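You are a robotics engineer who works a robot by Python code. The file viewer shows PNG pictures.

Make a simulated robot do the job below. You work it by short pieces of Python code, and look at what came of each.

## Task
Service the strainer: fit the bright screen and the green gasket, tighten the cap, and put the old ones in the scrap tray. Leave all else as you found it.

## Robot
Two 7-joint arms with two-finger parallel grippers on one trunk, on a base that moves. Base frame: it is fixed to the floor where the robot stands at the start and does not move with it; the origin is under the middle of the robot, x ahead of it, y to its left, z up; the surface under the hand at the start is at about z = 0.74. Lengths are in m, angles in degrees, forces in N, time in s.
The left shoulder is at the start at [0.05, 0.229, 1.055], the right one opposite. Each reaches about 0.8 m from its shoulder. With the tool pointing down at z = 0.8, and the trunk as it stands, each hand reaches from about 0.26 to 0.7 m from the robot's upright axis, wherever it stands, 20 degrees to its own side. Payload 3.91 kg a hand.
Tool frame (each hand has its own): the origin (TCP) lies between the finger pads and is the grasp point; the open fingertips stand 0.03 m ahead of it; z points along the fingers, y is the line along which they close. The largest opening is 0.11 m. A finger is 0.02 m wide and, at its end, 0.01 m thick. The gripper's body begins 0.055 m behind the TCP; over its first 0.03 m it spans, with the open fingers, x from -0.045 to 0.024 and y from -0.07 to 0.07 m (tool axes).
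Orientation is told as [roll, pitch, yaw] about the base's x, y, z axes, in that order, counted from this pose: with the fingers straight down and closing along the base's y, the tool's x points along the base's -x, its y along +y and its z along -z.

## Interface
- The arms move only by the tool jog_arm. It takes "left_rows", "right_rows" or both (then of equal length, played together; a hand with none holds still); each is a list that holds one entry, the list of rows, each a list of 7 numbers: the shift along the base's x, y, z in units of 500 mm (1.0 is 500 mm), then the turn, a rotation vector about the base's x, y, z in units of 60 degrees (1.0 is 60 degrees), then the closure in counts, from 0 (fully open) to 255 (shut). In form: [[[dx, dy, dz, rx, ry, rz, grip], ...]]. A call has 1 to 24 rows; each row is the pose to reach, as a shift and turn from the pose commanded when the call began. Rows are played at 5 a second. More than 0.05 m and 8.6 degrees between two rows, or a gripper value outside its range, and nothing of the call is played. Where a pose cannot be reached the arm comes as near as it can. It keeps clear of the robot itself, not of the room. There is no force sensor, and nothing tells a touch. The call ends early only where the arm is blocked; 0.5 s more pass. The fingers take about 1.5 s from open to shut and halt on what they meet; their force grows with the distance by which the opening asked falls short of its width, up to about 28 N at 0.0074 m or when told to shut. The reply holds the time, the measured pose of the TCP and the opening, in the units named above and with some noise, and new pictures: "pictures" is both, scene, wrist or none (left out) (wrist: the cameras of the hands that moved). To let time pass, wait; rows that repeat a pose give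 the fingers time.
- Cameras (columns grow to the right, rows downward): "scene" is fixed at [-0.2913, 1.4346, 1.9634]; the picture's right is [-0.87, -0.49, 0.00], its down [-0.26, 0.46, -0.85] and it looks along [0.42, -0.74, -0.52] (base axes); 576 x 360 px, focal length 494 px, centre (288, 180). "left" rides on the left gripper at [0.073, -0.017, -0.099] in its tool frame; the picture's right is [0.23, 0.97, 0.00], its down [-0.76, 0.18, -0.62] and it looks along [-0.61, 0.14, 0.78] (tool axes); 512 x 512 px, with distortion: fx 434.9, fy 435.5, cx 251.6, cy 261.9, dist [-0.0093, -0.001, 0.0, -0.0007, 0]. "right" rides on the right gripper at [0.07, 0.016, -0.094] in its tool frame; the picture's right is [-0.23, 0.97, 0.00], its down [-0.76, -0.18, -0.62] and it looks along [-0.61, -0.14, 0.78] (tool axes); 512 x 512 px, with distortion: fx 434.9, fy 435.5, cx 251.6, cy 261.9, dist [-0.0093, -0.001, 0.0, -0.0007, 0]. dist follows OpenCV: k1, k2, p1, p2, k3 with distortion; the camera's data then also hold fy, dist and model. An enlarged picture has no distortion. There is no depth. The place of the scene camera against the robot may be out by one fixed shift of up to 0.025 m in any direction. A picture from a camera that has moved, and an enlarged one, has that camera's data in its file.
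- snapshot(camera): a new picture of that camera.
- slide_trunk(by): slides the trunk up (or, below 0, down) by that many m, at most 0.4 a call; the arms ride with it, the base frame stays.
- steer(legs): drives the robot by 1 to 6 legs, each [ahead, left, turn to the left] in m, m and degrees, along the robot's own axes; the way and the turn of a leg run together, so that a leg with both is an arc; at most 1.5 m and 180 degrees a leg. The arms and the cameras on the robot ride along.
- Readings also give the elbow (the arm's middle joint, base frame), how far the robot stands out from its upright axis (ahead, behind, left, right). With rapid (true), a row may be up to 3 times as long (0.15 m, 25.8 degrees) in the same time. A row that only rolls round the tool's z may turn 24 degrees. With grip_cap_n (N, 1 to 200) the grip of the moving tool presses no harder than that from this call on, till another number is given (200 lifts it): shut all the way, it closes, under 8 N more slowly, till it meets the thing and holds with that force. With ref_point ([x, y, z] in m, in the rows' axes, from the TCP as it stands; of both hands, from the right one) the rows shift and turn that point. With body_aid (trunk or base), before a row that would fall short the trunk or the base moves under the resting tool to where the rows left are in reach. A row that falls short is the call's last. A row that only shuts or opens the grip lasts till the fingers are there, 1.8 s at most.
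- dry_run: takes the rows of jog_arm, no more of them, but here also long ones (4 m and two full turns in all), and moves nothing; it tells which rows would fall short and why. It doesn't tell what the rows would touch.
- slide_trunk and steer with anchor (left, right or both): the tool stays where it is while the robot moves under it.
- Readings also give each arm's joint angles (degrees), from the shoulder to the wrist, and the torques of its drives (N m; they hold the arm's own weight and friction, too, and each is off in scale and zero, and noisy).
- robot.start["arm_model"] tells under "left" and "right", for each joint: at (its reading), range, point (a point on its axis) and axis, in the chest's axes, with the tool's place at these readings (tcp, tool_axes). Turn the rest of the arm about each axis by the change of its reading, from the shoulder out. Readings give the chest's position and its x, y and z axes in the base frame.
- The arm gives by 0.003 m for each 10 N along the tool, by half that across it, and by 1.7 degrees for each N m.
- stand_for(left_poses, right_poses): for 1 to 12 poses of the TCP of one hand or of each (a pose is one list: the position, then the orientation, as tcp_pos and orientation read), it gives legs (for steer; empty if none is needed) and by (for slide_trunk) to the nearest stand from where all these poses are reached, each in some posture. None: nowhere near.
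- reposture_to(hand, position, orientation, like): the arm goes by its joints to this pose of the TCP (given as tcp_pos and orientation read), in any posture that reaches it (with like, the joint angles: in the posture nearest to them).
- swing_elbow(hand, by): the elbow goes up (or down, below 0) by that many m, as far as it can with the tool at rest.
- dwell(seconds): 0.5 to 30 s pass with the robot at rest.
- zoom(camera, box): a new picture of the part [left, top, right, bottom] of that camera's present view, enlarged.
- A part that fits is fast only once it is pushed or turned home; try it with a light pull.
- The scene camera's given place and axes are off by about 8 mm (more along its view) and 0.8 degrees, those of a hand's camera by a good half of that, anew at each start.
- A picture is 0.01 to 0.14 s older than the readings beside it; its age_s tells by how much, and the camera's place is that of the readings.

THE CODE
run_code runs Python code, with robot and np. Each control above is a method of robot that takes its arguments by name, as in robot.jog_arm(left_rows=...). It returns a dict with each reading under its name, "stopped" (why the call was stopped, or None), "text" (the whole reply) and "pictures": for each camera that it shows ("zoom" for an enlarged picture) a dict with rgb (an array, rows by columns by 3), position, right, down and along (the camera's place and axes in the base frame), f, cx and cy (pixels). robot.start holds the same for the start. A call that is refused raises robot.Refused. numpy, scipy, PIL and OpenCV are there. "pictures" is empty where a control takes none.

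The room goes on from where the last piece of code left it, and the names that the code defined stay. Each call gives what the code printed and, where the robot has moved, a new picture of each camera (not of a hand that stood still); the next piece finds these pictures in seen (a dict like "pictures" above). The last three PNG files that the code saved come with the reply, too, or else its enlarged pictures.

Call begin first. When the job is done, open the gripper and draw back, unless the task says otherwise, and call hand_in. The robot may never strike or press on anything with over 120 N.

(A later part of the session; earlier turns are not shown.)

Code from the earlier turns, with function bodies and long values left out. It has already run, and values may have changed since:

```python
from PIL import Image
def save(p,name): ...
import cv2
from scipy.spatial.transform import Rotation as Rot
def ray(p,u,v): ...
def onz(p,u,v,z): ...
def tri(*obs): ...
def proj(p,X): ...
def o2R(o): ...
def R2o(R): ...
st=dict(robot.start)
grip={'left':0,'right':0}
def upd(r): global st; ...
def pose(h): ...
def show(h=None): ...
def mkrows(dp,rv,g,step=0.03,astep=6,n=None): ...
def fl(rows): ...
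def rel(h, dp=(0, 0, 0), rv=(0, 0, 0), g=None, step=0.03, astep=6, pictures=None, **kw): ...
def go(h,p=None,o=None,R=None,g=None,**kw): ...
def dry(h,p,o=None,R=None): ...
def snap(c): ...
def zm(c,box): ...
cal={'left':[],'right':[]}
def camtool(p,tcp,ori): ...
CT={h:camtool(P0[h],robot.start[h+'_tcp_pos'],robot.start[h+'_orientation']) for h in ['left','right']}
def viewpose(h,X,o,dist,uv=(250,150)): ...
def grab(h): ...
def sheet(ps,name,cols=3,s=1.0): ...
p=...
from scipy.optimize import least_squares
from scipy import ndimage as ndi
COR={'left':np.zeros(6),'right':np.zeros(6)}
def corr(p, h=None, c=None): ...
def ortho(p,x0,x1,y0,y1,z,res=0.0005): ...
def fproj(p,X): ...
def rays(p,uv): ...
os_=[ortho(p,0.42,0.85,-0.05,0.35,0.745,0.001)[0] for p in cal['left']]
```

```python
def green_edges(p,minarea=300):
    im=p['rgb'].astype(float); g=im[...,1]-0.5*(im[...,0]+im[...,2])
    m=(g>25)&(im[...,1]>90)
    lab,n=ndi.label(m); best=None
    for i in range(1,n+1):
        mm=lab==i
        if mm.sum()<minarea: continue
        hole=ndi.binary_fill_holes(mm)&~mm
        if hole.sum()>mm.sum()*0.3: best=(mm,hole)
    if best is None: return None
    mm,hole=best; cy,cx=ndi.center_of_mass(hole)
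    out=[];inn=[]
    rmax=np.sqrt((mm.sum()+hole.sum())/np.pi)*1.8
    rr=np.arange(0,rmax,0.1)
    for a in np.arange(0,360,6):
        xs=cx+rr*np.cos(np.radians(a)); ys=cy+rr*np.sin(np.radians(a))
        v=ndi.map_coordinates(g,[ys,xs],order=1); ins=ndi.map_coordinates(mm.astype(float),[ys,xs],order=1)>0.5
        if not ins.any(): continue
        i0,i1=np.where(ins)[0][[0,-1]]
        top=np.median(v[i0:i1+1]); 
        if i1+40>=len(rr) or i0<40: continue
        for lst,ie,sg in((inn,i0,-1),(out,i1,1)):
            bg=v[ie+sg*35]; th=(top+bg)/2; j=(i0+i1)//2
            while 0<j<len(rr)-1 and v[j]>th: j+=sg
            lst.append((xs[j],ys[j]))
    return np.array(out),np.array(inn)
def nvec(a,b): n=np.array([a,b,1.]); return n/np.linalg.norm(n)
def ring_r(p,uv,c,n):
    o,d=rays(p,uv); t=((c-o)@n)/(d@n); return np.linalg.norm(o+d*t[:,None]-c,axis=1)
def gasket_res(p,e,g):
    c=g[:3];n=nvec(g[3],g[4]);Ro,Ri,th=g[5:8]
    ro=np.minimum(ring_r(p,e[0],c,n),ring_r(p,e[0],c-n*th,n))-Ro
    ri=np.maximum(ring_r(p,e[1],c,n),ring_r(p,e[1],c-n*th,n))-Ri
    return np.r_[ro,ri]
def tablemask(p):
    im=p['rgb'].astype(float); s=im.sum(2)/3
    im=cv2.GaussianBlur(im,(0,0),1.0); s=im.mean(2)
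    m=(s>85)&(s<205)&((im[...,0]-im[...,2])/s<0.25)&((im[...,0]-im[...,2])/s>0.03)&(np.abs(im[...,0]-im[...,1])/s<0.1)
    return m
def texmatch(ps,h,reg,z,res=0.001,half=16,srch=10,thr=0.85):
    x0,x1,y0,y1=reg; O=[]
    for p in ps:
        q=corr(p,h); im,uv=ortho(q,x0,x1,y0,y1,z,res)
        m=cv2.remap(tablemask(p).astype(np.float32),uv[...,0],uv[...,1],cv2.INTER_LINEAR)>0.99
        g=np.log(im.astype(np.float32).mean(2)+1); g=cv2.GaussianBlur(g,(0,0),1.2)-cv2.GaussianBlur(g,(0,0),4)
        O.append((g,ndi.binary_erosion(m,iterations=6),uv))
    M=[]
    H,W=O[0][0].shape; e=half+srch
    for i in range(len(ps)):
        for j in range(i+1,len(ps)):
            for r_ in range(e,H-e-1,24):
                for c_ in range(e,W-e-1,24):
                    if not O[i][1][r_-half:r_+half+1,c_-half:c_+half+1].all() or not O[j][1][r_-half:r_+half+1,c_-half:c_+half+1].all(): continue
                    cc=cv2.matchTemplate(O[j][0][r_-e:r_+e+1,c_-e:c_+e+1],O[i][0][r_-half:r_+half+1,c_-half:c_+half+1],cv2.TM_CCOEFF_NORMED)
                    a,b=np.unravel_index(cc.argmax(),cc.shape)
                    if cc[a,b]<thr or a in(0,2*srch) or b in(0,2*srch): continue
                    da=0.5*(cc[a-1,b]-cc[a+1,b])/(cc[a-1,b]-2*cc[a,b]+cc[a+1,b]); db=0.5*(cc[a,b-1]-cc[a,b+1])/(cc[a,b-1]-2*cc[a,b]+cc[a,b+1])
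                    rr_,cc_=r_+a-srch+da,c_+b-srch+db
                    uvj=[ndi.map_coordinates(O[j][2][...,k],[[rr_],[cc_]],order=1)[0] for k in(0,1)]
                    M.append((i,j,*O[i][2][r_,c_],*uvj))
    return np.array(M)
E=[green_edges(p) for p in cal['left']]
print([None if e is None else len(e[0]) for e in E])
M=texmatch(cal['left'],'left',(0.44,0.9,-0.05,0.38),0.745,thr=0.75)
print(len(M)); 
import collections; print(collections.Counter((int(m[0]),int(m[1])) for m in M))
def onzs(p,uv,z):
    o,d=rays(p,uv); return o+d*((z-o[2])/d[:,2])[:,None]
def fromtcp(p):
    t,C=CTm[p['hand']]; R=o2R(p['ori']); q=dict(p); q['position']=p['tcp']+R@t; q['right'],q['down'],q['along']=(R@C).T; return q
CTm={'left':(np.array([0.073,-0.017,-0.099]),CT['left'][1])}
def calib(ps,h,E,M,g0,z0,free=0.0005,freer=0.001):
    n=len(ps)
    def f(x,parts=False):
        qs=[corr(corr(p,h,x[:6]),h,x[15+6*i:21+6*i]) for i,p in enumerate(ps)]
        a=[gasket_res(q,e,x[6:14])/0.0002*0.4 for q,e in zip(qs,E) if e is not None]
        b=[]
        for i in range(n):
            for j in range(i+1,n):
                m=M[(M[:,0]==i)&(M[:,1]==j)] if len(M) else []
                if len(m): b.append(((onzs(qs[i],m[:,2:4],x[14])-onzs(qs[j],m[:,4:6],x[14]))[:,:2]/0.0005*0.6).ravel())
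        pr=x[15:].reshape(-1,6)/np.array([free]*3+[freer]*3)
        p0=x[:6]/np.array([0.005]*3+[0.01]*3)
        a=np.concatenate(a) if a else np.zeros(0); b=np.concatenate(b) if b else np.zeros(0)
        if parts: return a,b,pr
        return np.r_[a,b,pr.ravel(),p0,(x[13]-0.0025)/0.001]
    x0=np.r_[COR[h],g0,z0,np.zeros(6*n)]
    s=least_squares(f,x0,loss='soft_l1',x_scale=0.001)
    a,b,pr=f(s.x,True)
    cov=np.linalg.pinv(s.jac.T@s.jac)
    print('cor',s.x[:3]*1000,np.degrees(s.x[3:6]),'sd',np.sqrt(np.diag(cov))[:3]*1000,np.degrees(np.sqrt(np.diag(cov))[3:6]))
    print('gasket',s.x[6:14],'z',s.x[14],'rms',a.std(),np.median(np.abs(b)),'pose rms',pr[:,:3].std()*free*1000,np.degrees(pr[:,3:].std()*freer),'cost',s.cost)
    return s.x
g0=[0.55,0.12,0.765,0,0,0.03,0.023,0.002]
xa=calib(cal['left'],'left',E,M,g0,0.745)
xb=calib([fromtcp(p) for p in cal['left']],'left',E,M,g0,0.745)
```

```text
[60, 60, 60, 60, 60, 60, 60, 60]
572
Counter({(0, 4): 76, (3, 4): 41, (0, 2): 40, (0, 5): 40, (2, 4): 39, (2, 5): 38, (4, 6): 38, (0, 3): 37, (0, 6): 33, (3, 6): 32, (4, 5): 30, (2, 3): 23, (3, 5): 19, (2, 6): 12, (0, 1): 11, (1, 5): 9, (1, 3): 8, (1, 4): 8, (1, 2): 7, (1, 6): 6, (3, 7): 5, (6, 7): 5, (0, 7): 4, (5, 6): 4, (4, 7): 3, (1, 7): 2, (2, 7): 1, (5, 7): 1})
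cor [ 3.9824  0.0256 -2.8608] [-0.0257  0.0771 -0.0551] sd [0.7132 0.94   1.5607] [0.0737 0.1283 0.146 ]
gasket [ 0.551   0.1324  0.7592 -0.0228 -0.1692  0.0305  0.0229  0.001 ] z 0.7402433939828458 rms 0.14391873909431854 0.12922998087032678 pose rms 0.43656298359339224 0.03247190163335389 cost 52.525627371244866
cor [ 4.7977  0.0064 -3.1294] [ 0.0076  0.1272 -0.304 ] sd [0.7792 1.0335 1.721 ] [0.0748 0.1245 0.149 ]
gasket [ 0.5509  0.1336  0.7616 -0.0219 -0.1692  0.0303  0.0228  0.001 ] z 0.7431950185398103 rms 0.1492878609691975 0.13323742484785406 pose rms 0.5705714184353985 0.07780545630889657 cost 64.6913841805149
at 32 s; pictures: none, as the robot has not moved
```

```python
COR['left']=xa[:6].copy(); GASK=xa[6:14].copy()
go('left',[0.42,0.3,1.1],[0,0,40])
go('left',[0.25,0.52,1.15],[0,-20,75])
Lfloor=grab('left')
show()
X=[0.55,0.13,0.755]
planr=[([0,0,0],0.38,(300,110)),([0,15,10],0.33,(280,170)),([0,0,35],0.35,(280,100)),([0,0,70],0.35,(280,60)),([0,-10,20],0.35,(350,60)),([-15,0,0],0.36,(250,120)),([0,0,-25],0.38,(330,100)),([0,20,20],0.38,(280,240))]
for o,d,uv in planr:
    p=viewpose('right',X,o,d,uv); print(o,p,dry('right',p,o))
```

```text
left [0.2509 0.5246 1.1548] [0.5, -19.8, 74.5] w 0.1096 q [83.6, 109.8, -57.8, 123.4, -94.2, 110.1, -95.5] el [-0.0364, 0.5269, 1.222]
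right [ 0.4511 -0.3006  1.1422] [-0.2, 0.1, 0.3] w 0.1098 q [102.2, 57.6, -82.5, 98.7, -80.5, 106.7, -137.4] el [0.2267, -0.4793, 1.2455]
[0, 0, 0] [0.4896 0.1015 1.0172] every row is in reach
[0, 15, 10] [0.5275 0.1209 0.9684] right hand would fall short: row 12 (row 12: joint 2 at its end (1 is at the shoulder); short by 0.036 m and 1.0 degrees; no clear posture reaches the last pose from here; it does with the base 0.1 m ahead and 0.0 to the left; it does with the tool turned by [24.0, -17.0, -6.0] degrees about the base axes; with body_aid the robot looks for a place from which the rows are in reach)
[0, 0, 35] [0.525  0.095  0.9925] every row is in reach
[0, 0, 70] [0.5634 0.1094 1.    ] right hand would fall short: row 9, 10, 11, 12 (row 9: joint 7 at its end (1 is at the shoulder); short by 0.01 m and 2.0 degrees; no clear posture reaches the last pose from here; it does with the base 0.1 m ahead and 0.0 to the left; it does with the tool turned by [6.0, -14.0, 0.0] degrees about the base axes; with body_aid the robot looks for a place from which the rows are in reach)
[0, -10, 20] [0.5116 0.0433 0.9856] every row is in reach
[-15, 0, 0] [0.4979 0.2041 0.9865] right hand would fall short: row 12, 13, 14 (row 12: joint 2 at its end (1 is at the shoulder); short by 0.009 m and 0.0 degrees; no clear posture reaches the last pose from here; it does with the base 0.071 m ahead and 0.071 to the left; it does with the tool turned by [21.0, -21.0, 5.0] degrees about the base axes; with body_aid the robot looks for a place from which the rows are in reach)
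[0, 0, -25] [0.4751 0.106  1.0165] every row is in reach
[0, 20, 20] [0.4829 0.1143 1.0073] right hand would fall short: row 11 (row 11: joint 2 at its end (1 is at the shoulder); short by 0.011 m and 1.0 degrees; no clear posture reaches the last pose from here; it does with the base 0.1 m ahead and 0.0 to the left; it does with the tool turned by [5.0, -14.0, 0.0] degrees about the base axes; with body_aid the robot looks for a place from which the rows are in reach)
at 36 s; pictures: scene, left
```

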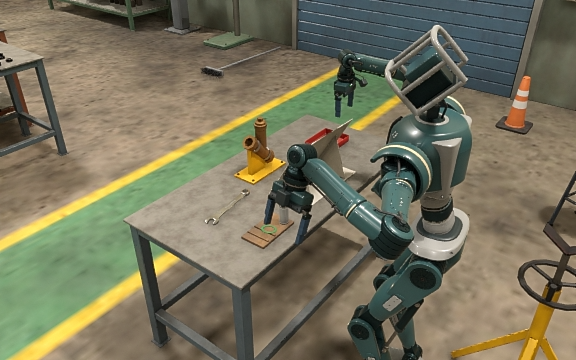

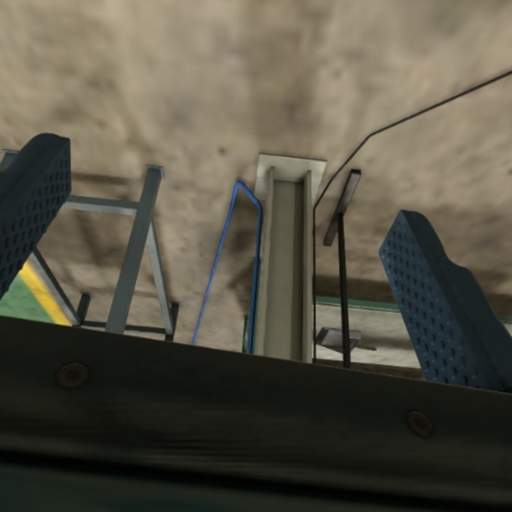

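```python
q=corr(Lfloor)
for n,uv in dict(col1=(258,153),col2=(327,161),blue=(238,181),blk=(370,135),blk2=(510,72),broom=(355,170),leg1=(155,167),leg2=(10,151),leg3=(175,302),leg4=(84,294)).items():
    print(n,onz(q,*uv,0))
print(onz(q,0,0,0),onz(q,512,0,0))
planr=[([0,0,0],0.38,(300,110)),([0,12,10],0.34,(390,150)),([0,0,35],0.35,(280,100)),([0,0,55],0.35,(330,60)),([0,-10,20],0.35,(330,60)),([-10,0,0],0.38,(400,80)),([0,0,-25],0.38,(330,100)),([10,10,20],0.38,(280,200))]
for o,d,uv in planr:
    p=viewpose('right',X,o,d,uv); print(o,p,dry('right',p,o)[:60])
```

```text
col1 [0.3571 1.5932 0.    ]
col2 [0.0941 1.6295 0.    ]
blue [0.4455 1.7496 0.    ]
blk [-0.0448  1.4999  0.    ]
blk2 [-0.4158  1.2505  0.    ]
broom [-0.0182  1.6751  0.    ]
leg1 [0.7768 1.6763 0.    ]
leg2 [1.3508 1.5983 0.    ]
leg3 [0.9397 2.8874 0.    ]
leg4 [1.5214 2.8264 0.    ]
[1.0673 1.0215 0.    ] [-0.3308  1.0408  0.    ]
[0, 0, 0] [0.4896 0.1015 1.0172] every row is in reach
[0, 12, 10] [0.5272 0.0392 0.9695] every row is in reach
[0, 0, 35] [0.525  0.095  0.9925] every row is in reach
[0, 0, 55] [0.5822 0.0805 0.9961] right hand would fall short: row 10, 11 (row 10: joint 7 at 
[0, -10, 20] [0.509  0.0568 0.9886] every row is in reach
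[-10, 0, 0] [0.4977 0.0689 1.0237] every row is in reach
[0, 0, -25] [0.4751 0.106  1.0165] every row is in reach
[10, 10, 20] [0.4874 0.066  1.002 ] every row is in reach
at 36 s; pictures: scene
```

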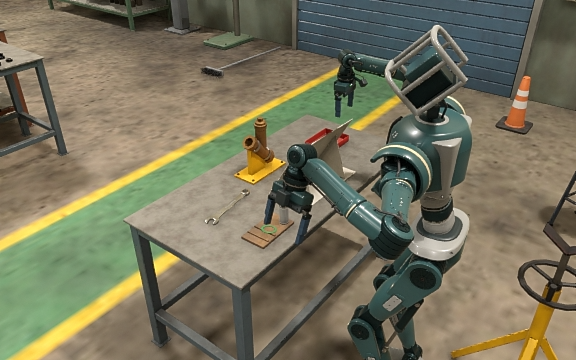

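```python
planr=[([0,0,0],0.38,(300,110)),([0,10,10],0.36,(300,160)),([0,0,35],0.35,(280,100)),([0,0,45],0.38,(200,120)),([0,-10,20],0.37,(280,60)),([-10,0,0],0.38,(380,80)),([0,0,-25],0.38,(330,100)),([8,10,20],0.38,(260,200))]
go('right',[0.46,0.08,1.14],[0,0,0])
for o,d,uv in planr:
    p=viewpose('right',X,o,d,uv); t=dry('right',p,o)
    if p[1]<0.075 or not t.startswith('every'): print('skip',p,t[:80]); continue
    go('right',p,o); upd(robot.dwell(seconds=0.5))
    cal['right'].append(grab('right')); print(p,o)
sheet(cal['right'],'s.png',cols=4,s=0.8)
Er=[green_edges(p) for p in cal['right']]
Mr=texmatch(cal['right'],'right',(0.44,0.9,-0.05,0.38),0.7402,thr=0.75); print(len(Mr))
xr=calib(cal['right'],'right',Er,Mr,GASK,0.74)
```

```text
[0.4896 0.1015 1.0172] [0, 0, 0]
[0.5076 0.1011 0.9957] [0, 10, 10]
[0.525  0.095  0.9925] [0, 0, 35]
[0.478  0.1333 1.0144] [0, 0, 45]
[0.4954 0.0891 1.012 ] [0, -10, 20]
[0.4998 0.0835 1.0252] [-10, 0, 0]
[0.4751 0.106  1.0165] [0, 0, -25]
[0.483  0.0906 1.0056] [8, 10, 20]
698
cor [  2.4989  -1.564  -17.5558] [-0.2405  0.0908 -0.2749] sd [0.7409 1.2577 2.0194] [0.1028 0.1684 0.1863]
gasket [ 0.5513  0.1333  0.7665 -0.0243 -0.1686  0.0301  0.0226  0.0012] z 0.7479458425732248 rms 0.14110320138327376 0.10393106075217151 pose rms 0.40029633811419757 0.04471316330522084 cost 55.42337168524506
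at 55 s; pictures: scene, right, s.png
```

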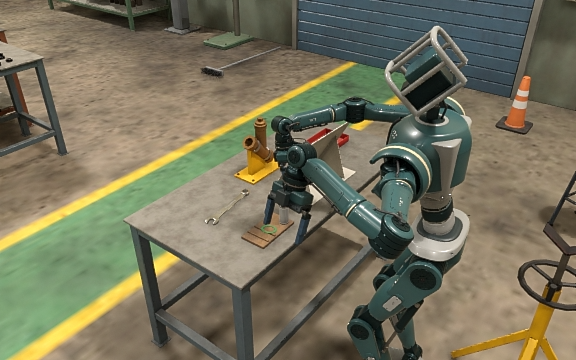

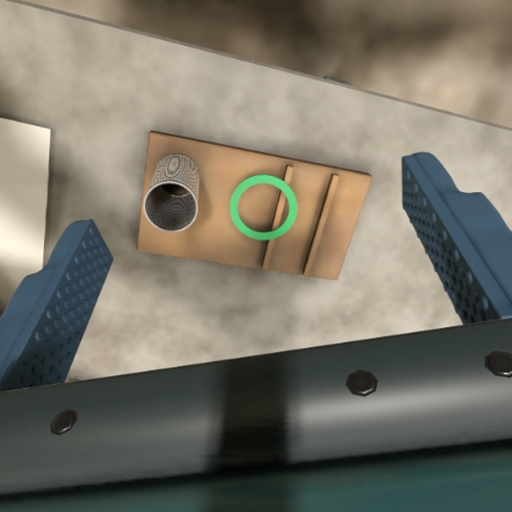

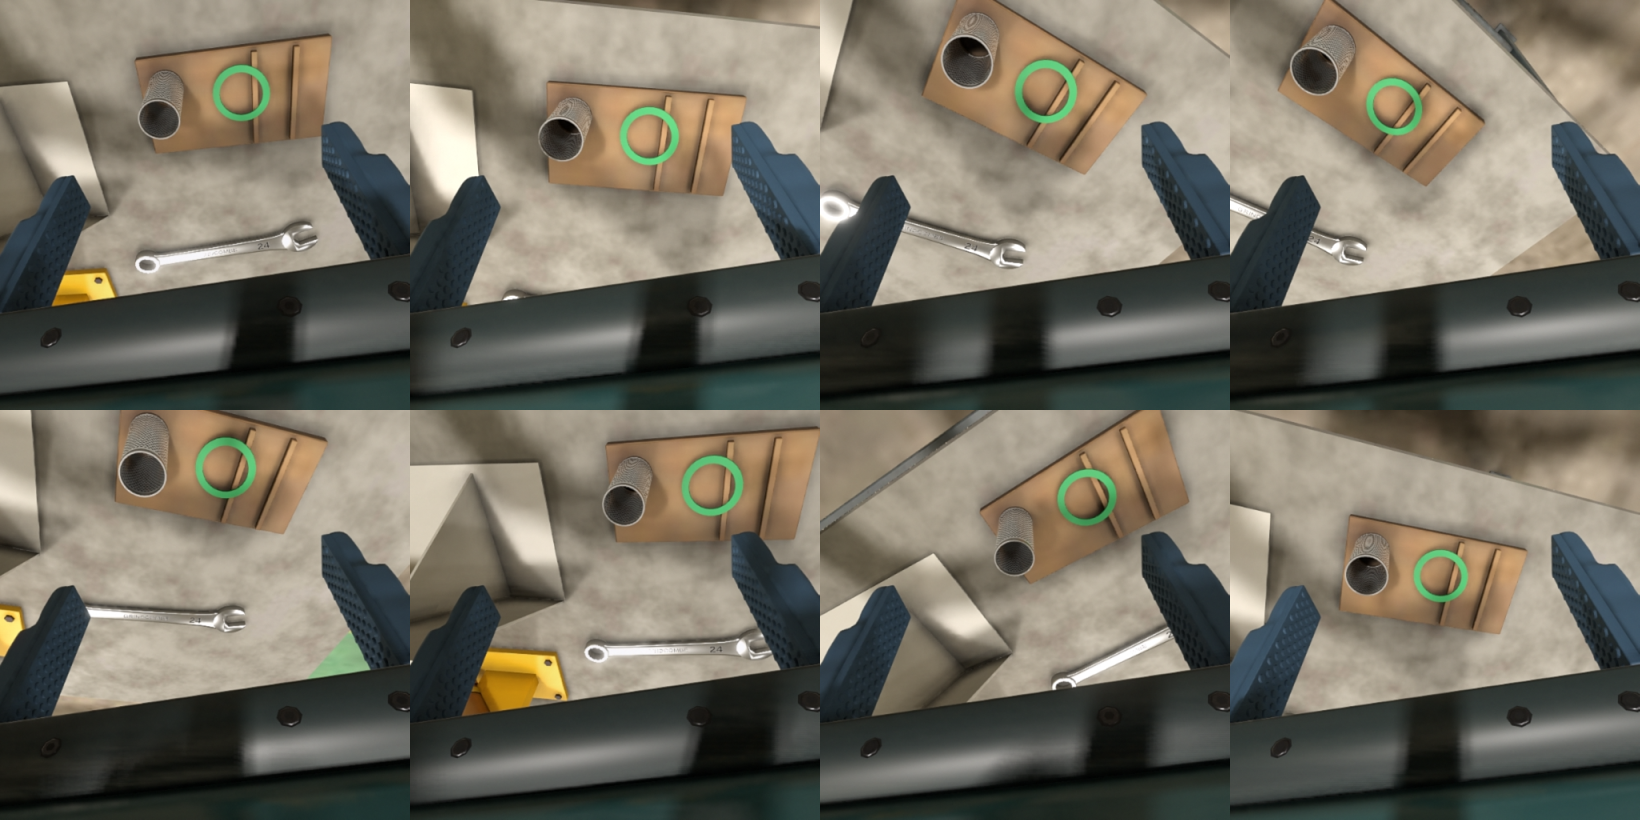

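```python
go('right',[0.50,0.12,1.03],[0,-10,30])
go('left',[0.42,0.42,1.05],[0,0,0])
FI={'left':[],'right':[]}
for g in [0,100,180,255]:
    rows=fl([[0,0,0,0,0,0,g]]*3)
    r=upd(robot.jog_arm(left_rows=rows,right_rows=rows)); upd(robot.dwell(seconds=1.0))
    for h in FI:
        p=grab(h); p['w']=st[h+'_width']; FI[h].append(p)
    print(g,st['left_width'],st['right_width'])
grip['left']=grip['right']=255
sheet(FI['left']+FI['right'],'s.png',cols=4,s=0.8)
zl=zm('left',[170,120,300,250]); zr=zm('right',[210,130,340,260])
sheet([zl,zr],'s2.png',cols=2)
```

```text
0 0.1096 0.1098
100 0.0666 0.0667
180 0.0328 0.0327
255 0.0 0.0001
at 68 s; pictures: scene, right, left, s.png, s2.png
```

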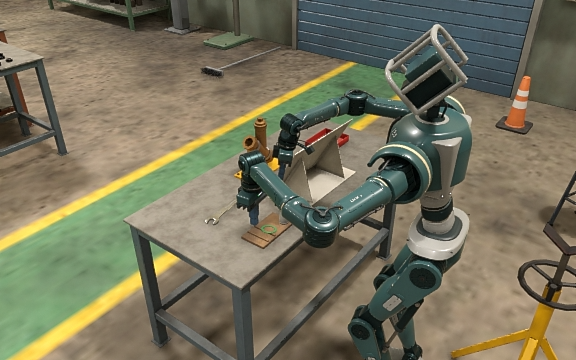

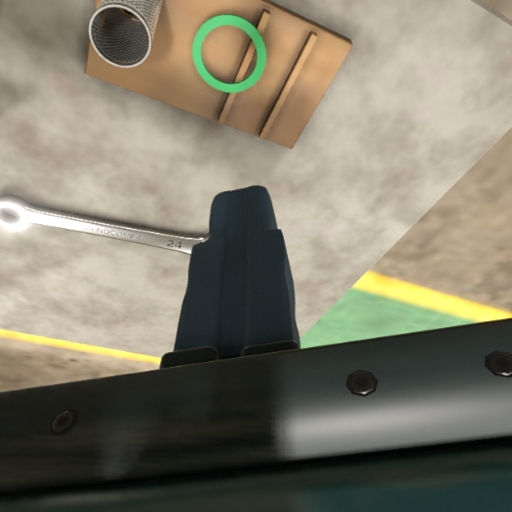

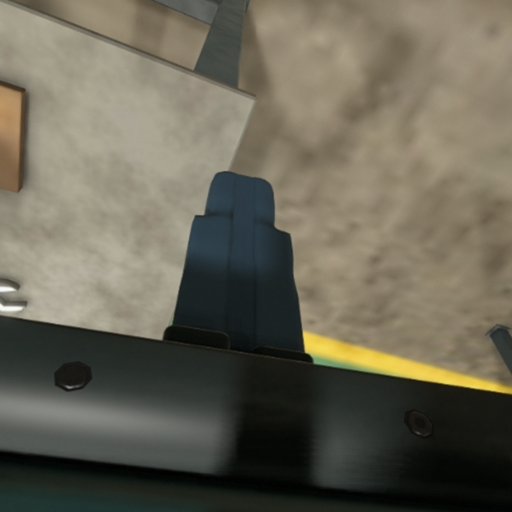

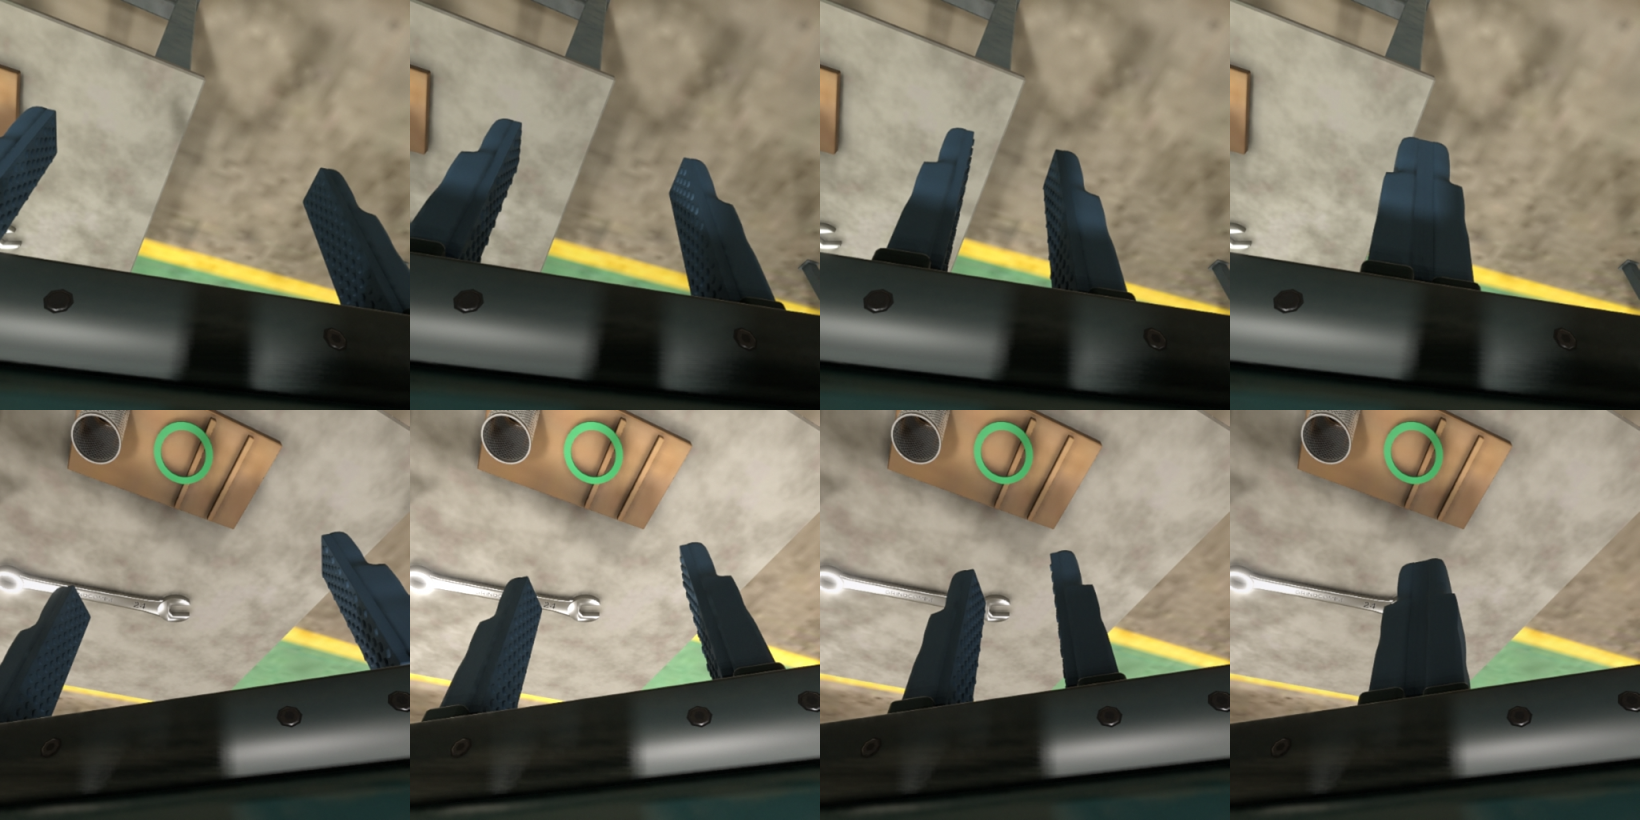

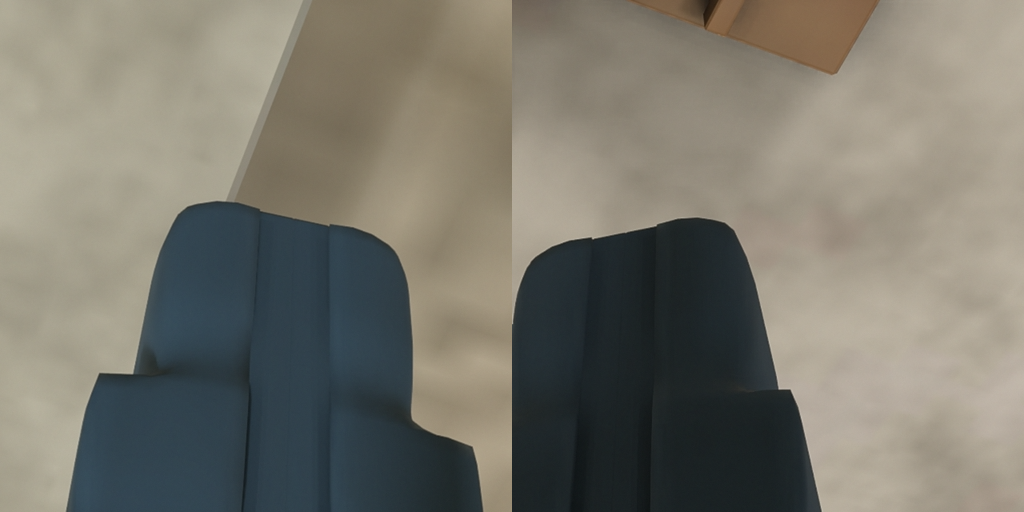

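```python
rows=fl([[0,0,0,0,0,0,0]]*3)
r=upd(robot.jog_arm(left_rows=rows,right_rows=rows)); upd(robot.dwell(seconds=1.0)); grip['left']=grip['right']=0
def zg(h,box):
    p=dict(zm(h,box)); p['hand']=h; p['tcp']=np.array(st[h+'_tcp_pos']); p['ori']=np.array(st[h+'_orientation']); return p
FZ=[zg('left',[20,115,106,201]),zg('left',[355,190,441,276]),zg('right',[55,200,141,286]),zg('right',[370,135,456,221])]
sheet(FZ,'s.png',cols=2)
print([(p['f'],p['cx'],p['cy'],p['along']) for p in FZ],st['left_width'],st['right_width'])
```

```text
[(2573.4, 1374.2, 871.5, array([ 0.6064,  0.1436, -0.7821])), (2575.9, -613.3, 427.3, array([ 0.6064,  0.1436, -0.7821])), (2583.3, 1169.1, 368.2, array([ 0.7068,  0.2499, -0.6619])), (2568.6, -700.3, 752.3, array([ 0.7068,  0.2499, -0.6619]))] 0.1097 0.1099
at 71 s; pictures: scene, right, left, s.png
```

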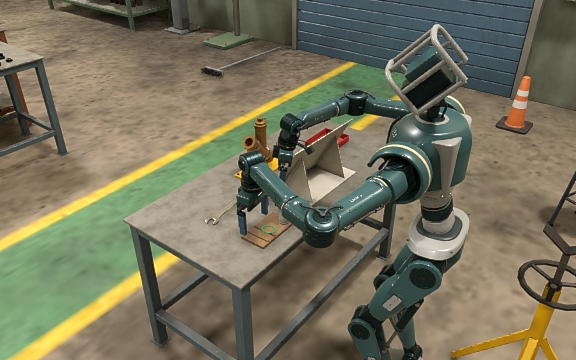

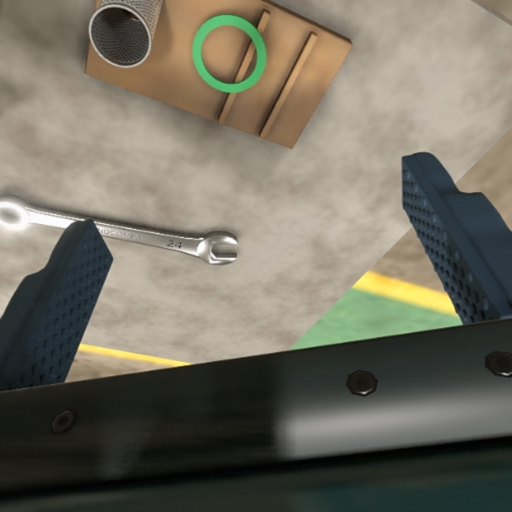

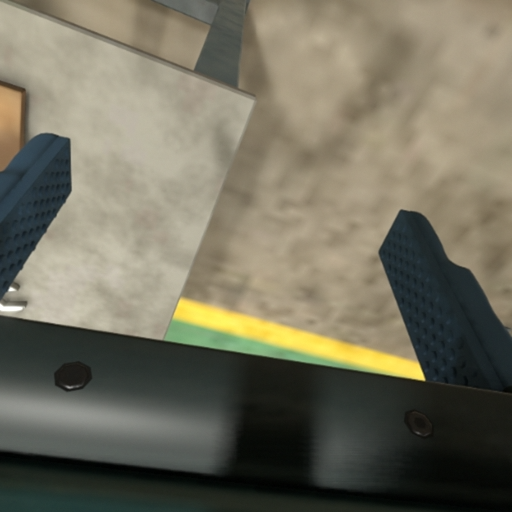

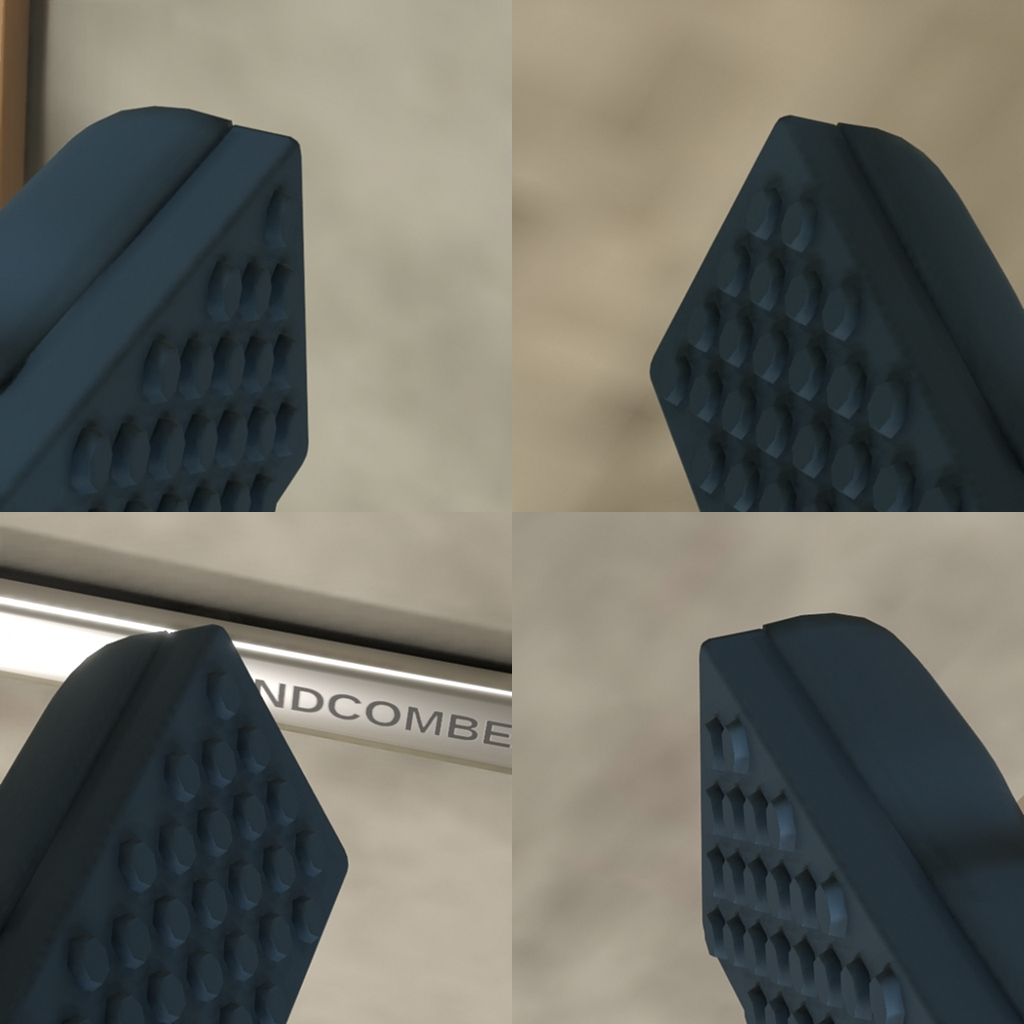

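```python
for h in cal:
    T=[camtool(p,p['tcp'],p['ori']) for p in cal[h]+FI[h]]
    tt=np.array([t for t,_ in T]); Rm=Rot.from_matrix([C for _,C in T]).mean()
    print(h,tt.mean(0),tt.std(0),'\n',Rm.as_matrix())
    CTm[h]=(tt.mean(0),Rm.as_matrix())
CTm['left']=(np.array([0.0734,-0.0172,-0.0988]),CTm['left'][1])
CTm['right']=(np.array([0.0700,0.0162,-0.0942]),CTm['right'][1])
def toolcam(p,h):
    t,C=CTm[h]; q=dict(p); q['position']=t; q['right'],q['down'],q['along']=C.T; return q
# (hand,pic,uv,sx,sy,w,kind)
FO=[('left',FZ[0],(300,140),1,-1,0.1097,0),('left',FZ[0],(308,455),-1,-1,0.1097,0),('left',FZ[1],(271,113),1,1,0.1097,0),('left',FZ[1],(136,372),-1,1,0.1097,0),
('right',FZ[2],(222,111),1,-1,0.1099,0),('right',FZ[2],(350,350),-1,-1,0.1099,0),('right',FZ[3],(188,129),1,1,0.1099,0),('right',FZ[3],(191,433),-1,1,0.1099,0),
('left',FZ[0],(232,125),1,-1,0.1097,1),('left',FZ[1],(326,124),1,1,0.1097,1),('right',FZ[2],(166,121),1,-1,0.1099,1),('right',FZ[3],(251,116),1,1,0.1099,1),
('left',zl,(260,211),1,-1,0,1),('left',zl,(330,226),1,1,0,1),('right',zr,(80,239),1,-1,0,1),('right',zr,(145,227),1,1,0,1)]
def fres(cors,fp):
    out=[]
    for h,p,uv,sx,sy,w,k in FO:
        q=corr(toolcam(p,h),h,cors[h])
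        Xf=np.array([sx*fp[0],sy*(w/2+(fp[2] if k==0 else fp[3])),fp[1]])
        out.append((fproj(q,Xf)[0]-uv)/p['f']*0.15)
    return np.array(out)
ALL=[('left',cal['left'],E,M),('right',cal['right'],Er,Mr)]
def fj(x,parts=False):
    cors={'left':x[:6],'right':x[6:12]}; g=x[12:20]; z=x[20]; fp=x[21:25]; k=25; A=[];B=[]
    for h,ps,E_,M_ in ALL:
        qs=[corr(corr(p,h,cors[h]),h,x[k+6*i:k+6+6*i]) for i,p in enumerate(ps)]; k+=6*len(ps)
        A+=[gasket_res(q,e,g)/0.0002*0.4 for q,e in zip(qs,E_) if e is not None]
        for i in range(len(ps)):
            for j in range(i+1,len(ps)):
                m=M_[(M_[:,0]==i)&(M_[:,1]==j)]
                if len(m): B.append(((onzs(qs[i],m[:,2:4],z)-onzs(qs[j],m[:,4:6],z))[:,:2]/0.0005*0.6).ravel())
    pr=x[25:].reshape(-1,6)/np.array([0.0006]*3+[0.001]*3)
    F=fres(cors,fp)/0.00015
    A=np.concatenate(A);B=np.concatenate(B)
    if parts: return A,B,pr,F
    return np.r_[A,B,pr.ravel(),F.ravel(),x[:12]/np.array(([0.007]*3+[0.01]*3)*2),(g[7]-0.002)/0.001,(fp-[0.01,0.03,0.0005,0.003])/[0.001,0.0007,0.001,0.002]]
x0=np.r_[COR['left'],xr[:6],GASK,0.742,[0.01,0.03,0.0005,0.003],np.zeros(6*16)]
s=least_squares(fj,x0,loss='soft_l1',x_scale=0.001); xj=s.x
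A_,B_,pr,F=fj(xj,True); sd=np.sqrt(np.diag(np.linalg.pinv(s.jac.T@s.jac)))
print('L',xj[:3]*1000,np.degrees(xj[3:6]),'R',xj[6:9]*1000,np.degrees(xj[9:12]))
print('sd',sd[:3]*1000,np.degrees(sd[3:6]))
print('gasket',xj[12:20],'z',xj[20],sd[20],'finger',xj[21:25]); print(A_.std(),B_.std(),pr.std(0),F.std(),s.cost)
```

```text
left [ 0.0739 -0.0182 -0.0987] [0.0011 0.0014 0.0007] 
 [[ 0.228  -0.7618 -0.6063]
 [ 0.9737  0.1787  0.1415]
 [ 0.0005 -0.6226  0.7825]]
right [ 0.0691  0.0162 -0.0946] [0.0007 0.001  0.0008] 
 [[-0.2278 -0.7618 -0.6064]
 [ 0.9737 -0.1776 -0.1426]
 [ 0.0009 -0.623   0.7822]]
L [ 4.338  -0.3025  1.109 ] [-0.0679  0.0681 -0.0862] R [  2.3604  -3.4153 -13.3731] [-0.1174  0.1209 -0.4102]
sd [0.2065 0.6759 0.868 ] [0.0699 0.0728 0.0573]
gasket [ 0.551   0.1331  0.7615 -0.0229 -0.1684  0.03    0.0226  0.001 ] z 0.7428838195436103 0.001766787923660663 finger [ 0.0096  0.0292 -0.0004  0.003 ]
0.14872604203680365 0.23040429267550133 [0.8377 1.2077 1.2343 0.7549 0.5642 0.6409] 0.8520402910930599 122.10936580403015
at 71 s; pictures: none, as the robot has not moved
```

```python
COR['left']=xj[:6].copy(); COR['right']=xj[6:12].copy(); GASK=xj[12:20].copy(); ZT=0.743
go('right',[0.46,0.1,1.16],[0,0,0]); go('right',[0.42,-0.2,1.16],[0,0,0])
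go('left',[0.42,0.25,1.16],[0,0,0])
r=upd(robot.slide_trunk(by=0.05))
print(st['stands out']); show()
r=upd(robot.steer(legs=[[0,0.87,0]])); print(r['text'])
```

```text
[0.472, 0.295, 0.535, 0.506]
left [0.4213 0.2495 1.2094] [-0.1, -0.1, -0.1] w 0.1097 q [106.1, 54.6, -82.7, 105.9, -75.0, 106.7, -126.0] el [0.2355, 0.4691, 1.3067]
right [ 0.426  -0.2003  1.21  ] [0.1, 0.2, -0.2] w 0.1099 q [106.9, 47.0, -83.9, 104.7, -73.6, 104.7, -119.3] el [0.265, -0.4429, 1.3199]
time: 86.5
left_tcp_pos: [0.4186, 1.1148, 1.2107]
left_orientation: [-0.1, -0.1, 0.0]
left_width: 0.1097
left_joint angles: [106.1, 54.6, -82.6, 105.9, -75.0, 106.7, -126.0]
left_joint torques: [10.03, -2.07, 6.11, -1.83, 0.16, -0.02, -0.17]
left_elbow: [0.2353, 1.3364, 1.3117]
right_tcp_pos: [0.424, 0.6654, 1.2107]
right_orientation: [0.1, 0.1, -0.1]
right_width: 0.1099
right_joint angles: [106.9, 46.9, -83.9, 104.7, -73.6, 104.7, -119.3]
right_joint torques: [13.1, -1.1, 5.81, -1.13, 0.02, -0.05, 0.01]
right_elbow: [0.2631, 0.4252, 1.3182]
trunk travel left (down, up): [-0.472, 0.031]
robot x, y, heading: [-0.003, 0.8651, 0.0]
stands out: [0.471, 0.295, 0.536, 0.505]
chest position: [-0.0006, 0.8647, 1.2519]
chest axes: [[1.0, 0.0016, 0.0], [-0.0016, 1.0, -0.0004], [0.0, 0.0004, 1.0]]
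at 87 s; pictures: scene, right, left
```

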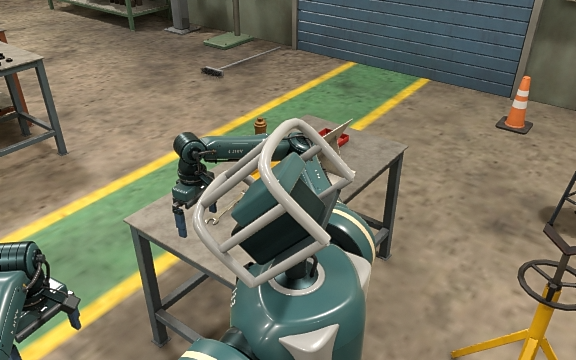

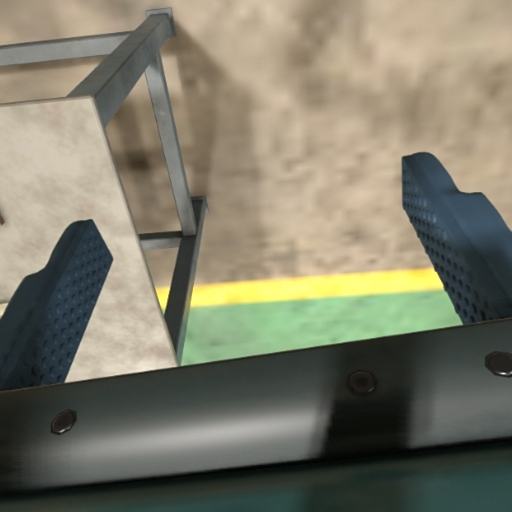

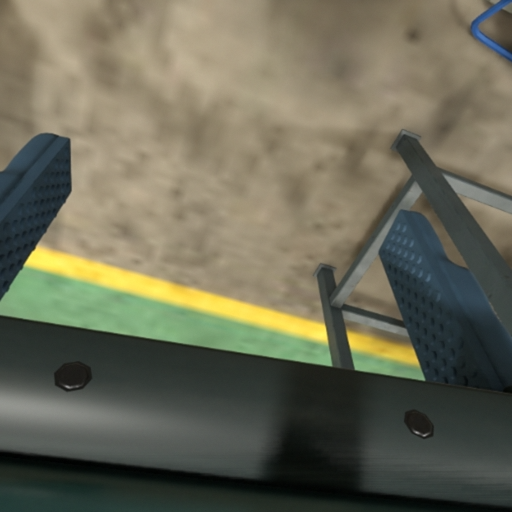

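```python
q=corr(seen['left'],'left'); print(onz(q,406,133,0),onz(q,326,266,0))
q=corr(seen['right'],'right'); print(onz(q,93,97,ZT),onz(q,160,12,0),onz(q,198,200,0))
r=upd(robot.steer(legs=[[0.9,-0.03,0],[0.85,0,0]])); print(st['robot x, y, heading'])
```

```text
[0.7558 1.6882 0.    ] [1.3219 1.6233 0.    ]
[0.4788 0.4446 0.743 ] [0.486 0.401 0.   ] [1.0585 0.3298 0.    ]
[1.7467, 0.8664, 1.0]
at 95 s; pictures: scene, right, left
```

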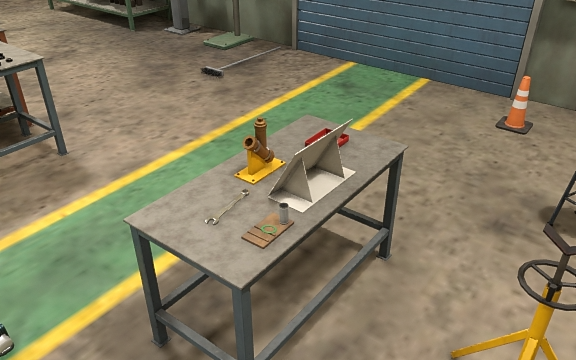

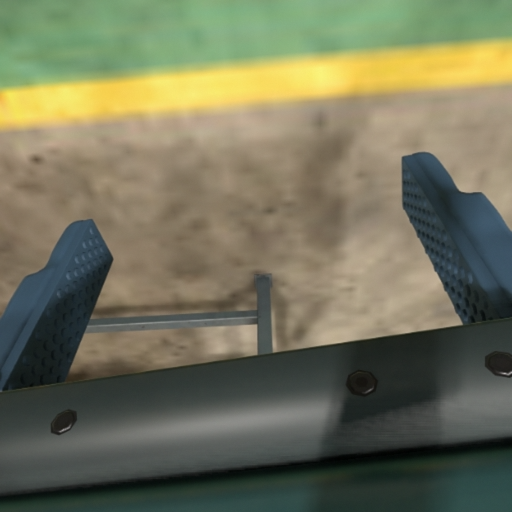

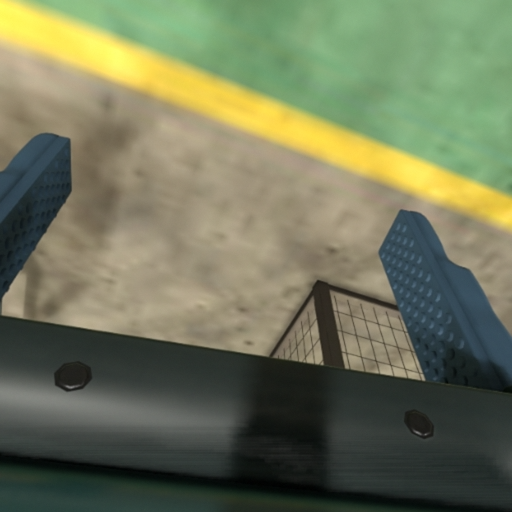

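```python
INIT=[zm('scene',[195,110,365,255])]
def base(): return np.array(st['robot x, y, heading'],float)
def drive(x,y,hd=None,**kw):
    b=base(); a=np.radians(b[2]); d=np.array([x,y])-b[:2]
    legs=[]
    if np.linalg.norm(d)>0.003: legs.append([float(d@[np.cos(a),np.sin(a)]),float(d@[-np.sin(a),np.cos(a)]),0])
    if hd is not None:
        t=(hd-b[2]+180)%360-180
        if abs(t)>0.3: legs.append([0,0,float(t)])
    r=upd(robot.steer(legs=legs,**kw)); print('base',st['robot x, y, heading'],st['stands out']); return r
r=drive(1.72,-0.39)
r=upd(robot.steer(legs=[[0,0,170.6]])); print(base())
```

```text
base [1.7183, -0.3935, 0.4] [0.472, 0.295, 0.536, 0.505]
[  1.7173  -0.394  168.    ]
at 114 s; pictures: scene, right, left, 161_zoom.png
```

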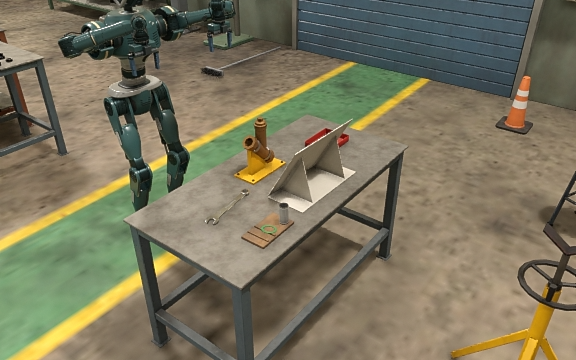

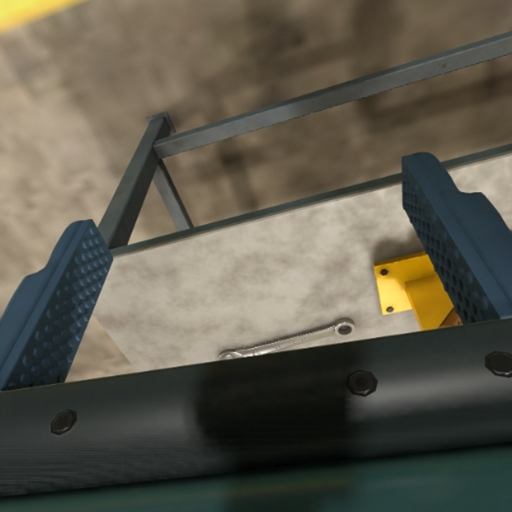

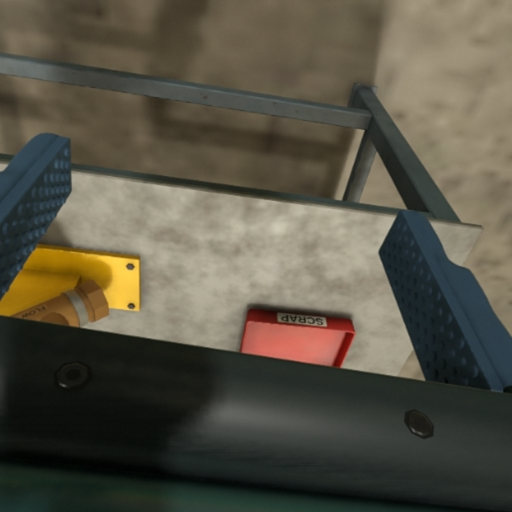

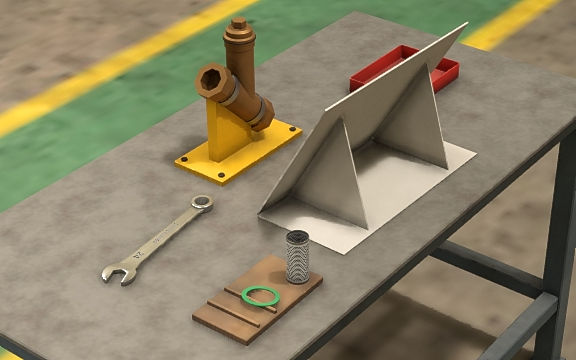

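```python
q=corr(seen['left'],'left'); print('edge',onz(q,75,165,ZT),onz(q,480,227,ZT),'bolt',onz(q,130,267,0.757),'tray',onz(q,246,309,0.77),onz(q,353,320,0.77))
HD=171.6
Fv=np.array([np.cos(np.radians(HD)),np.sin(np.radians(HD)),0]); Lv=np.array([-Fv[1],Fv[0],0]); Zv=np.array([0,0,1.])
r=upd(robot.steer(legs=[[0,0,3.6]])); print(base())
r=drive(1.42,-0.35,HD)
r=drive(1.34,-0.338,HD)
show()
```

```text
edge [ 1.0448 -0.3093  0.743 ] [ 0.9539 -0.9194  0.743 ] bolt [ 0.8708 -0.3637  0.757 ] tray [ 0.7919 -0.5554  0.77  ] [ 0.7692 -0.7457  0.77  ]
[  1.7133  -0.391  171.7   ]
base [1.4254, -0.3525, 171.8] [0.472, 0.295, 0.535, 0.506]
base [1.3373, -0.3382, 171.8] [0.472, 0.295, 0.535, 0.506]
left [ 0.8833 -0.5238  1.2099] [-0.1, -0.1, 171.5] w 0.1097 q [106.1, 54.6, -82.7, 105.9, -75.0, 106.7, -126.0] el [1.0345, -0.7673, 1.3093]
right [ 0.9444 -0.0772  1.2103] [0.1, 0.2, 171.5] w 0.1099 q [106.9, 46.9, -83.9, 104.7, -73.6, 104.7, -119.3] el [1.1377, 0.1377, 1.3185]
at 118 s; pictures: scene, right, left
```

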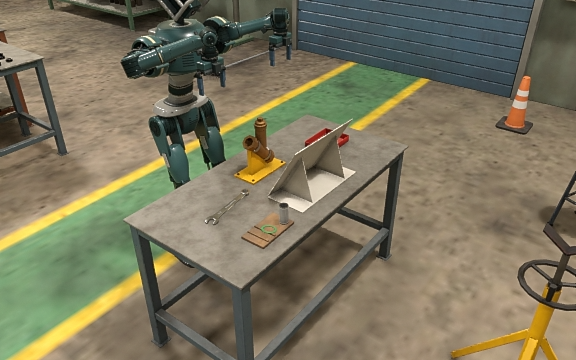

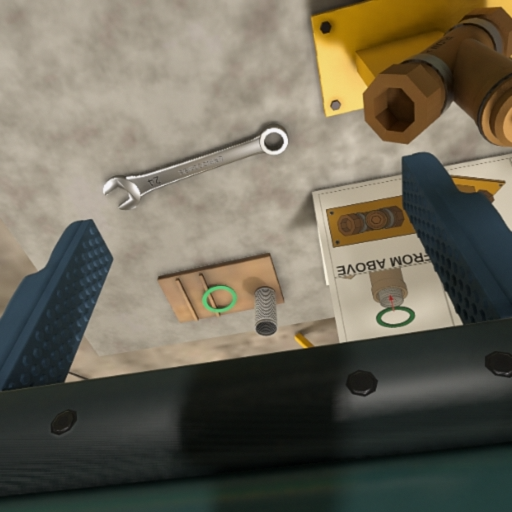

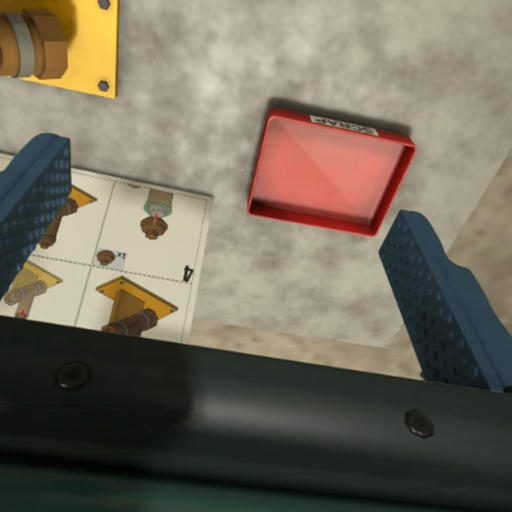

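```python
TRAYPIC=corr(grab('left')); WR0=corr(grab('right'))
def O(r=0,p=0,y=0):
    # orientation matrix in the working frame (roll about forward, pitch about left, yaw about up)
    return Rot.from_euler('z',HD,degrees=True).as_matrix()@o2R([r,p,y])
def viewR(h,X,R,dist,uv=(250,150)): return viewpose(h,X,R2o(R),dist,uv)
R=O(0,-15,-13); p=viewR('left',[0.58,-0.28,0.89],R,0.55,(240,150)); print(p,dry('left',p,R=R))
go('left',p,R=R); show('left')
I1=corr(grab('left'))
Image.fromarray(I1['rgb'][::-1,::-1].astype(np.uint8)).save('s.png')
```

```text
[ 0.8176 -0.3519  1.2412] every row is in reach
left [ 0.8202 -0.3524  1.2422] [0.0, -15.0, 158.6] w 0.1097 q [107.2, 26.9, -82.2, 88.6, -86.4, 96.0, -130.6] el [0.965, -0.6364, 1.3405]
at 120 s; pictures: scene, left, s.png
```

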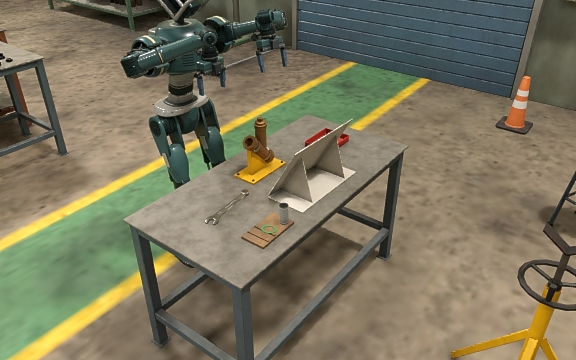

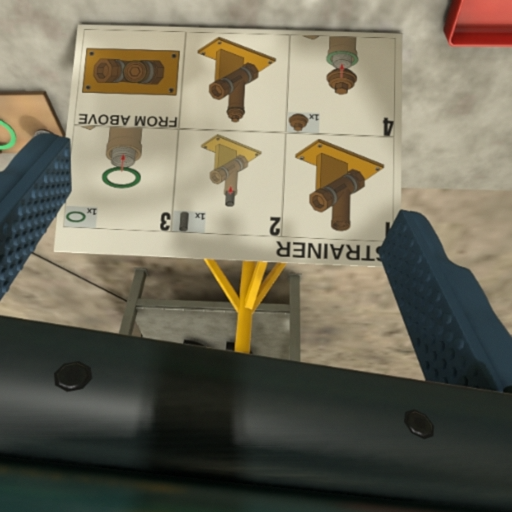

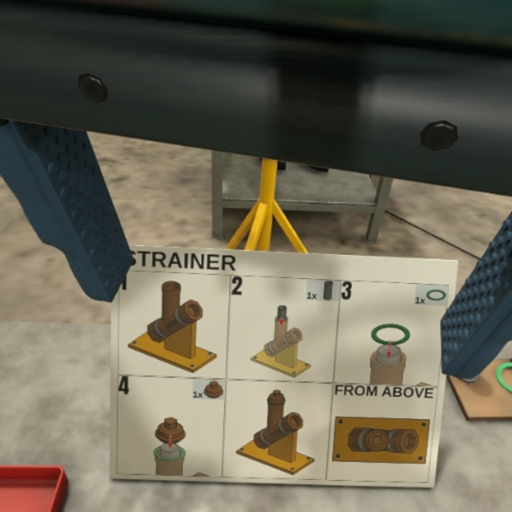

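```python
ps=[zm('left',b) for b in [[280,128,400,248],[170,122,290,242],[62,118,182,238],[283,22,403,142],[175,20,295,140],[68,15,188,135]]]
sheet([p['rgb'][::-1,::-1] for p in ps],'s.png',cols=3)
```

```text
at 120 s; pictures: s.png
```

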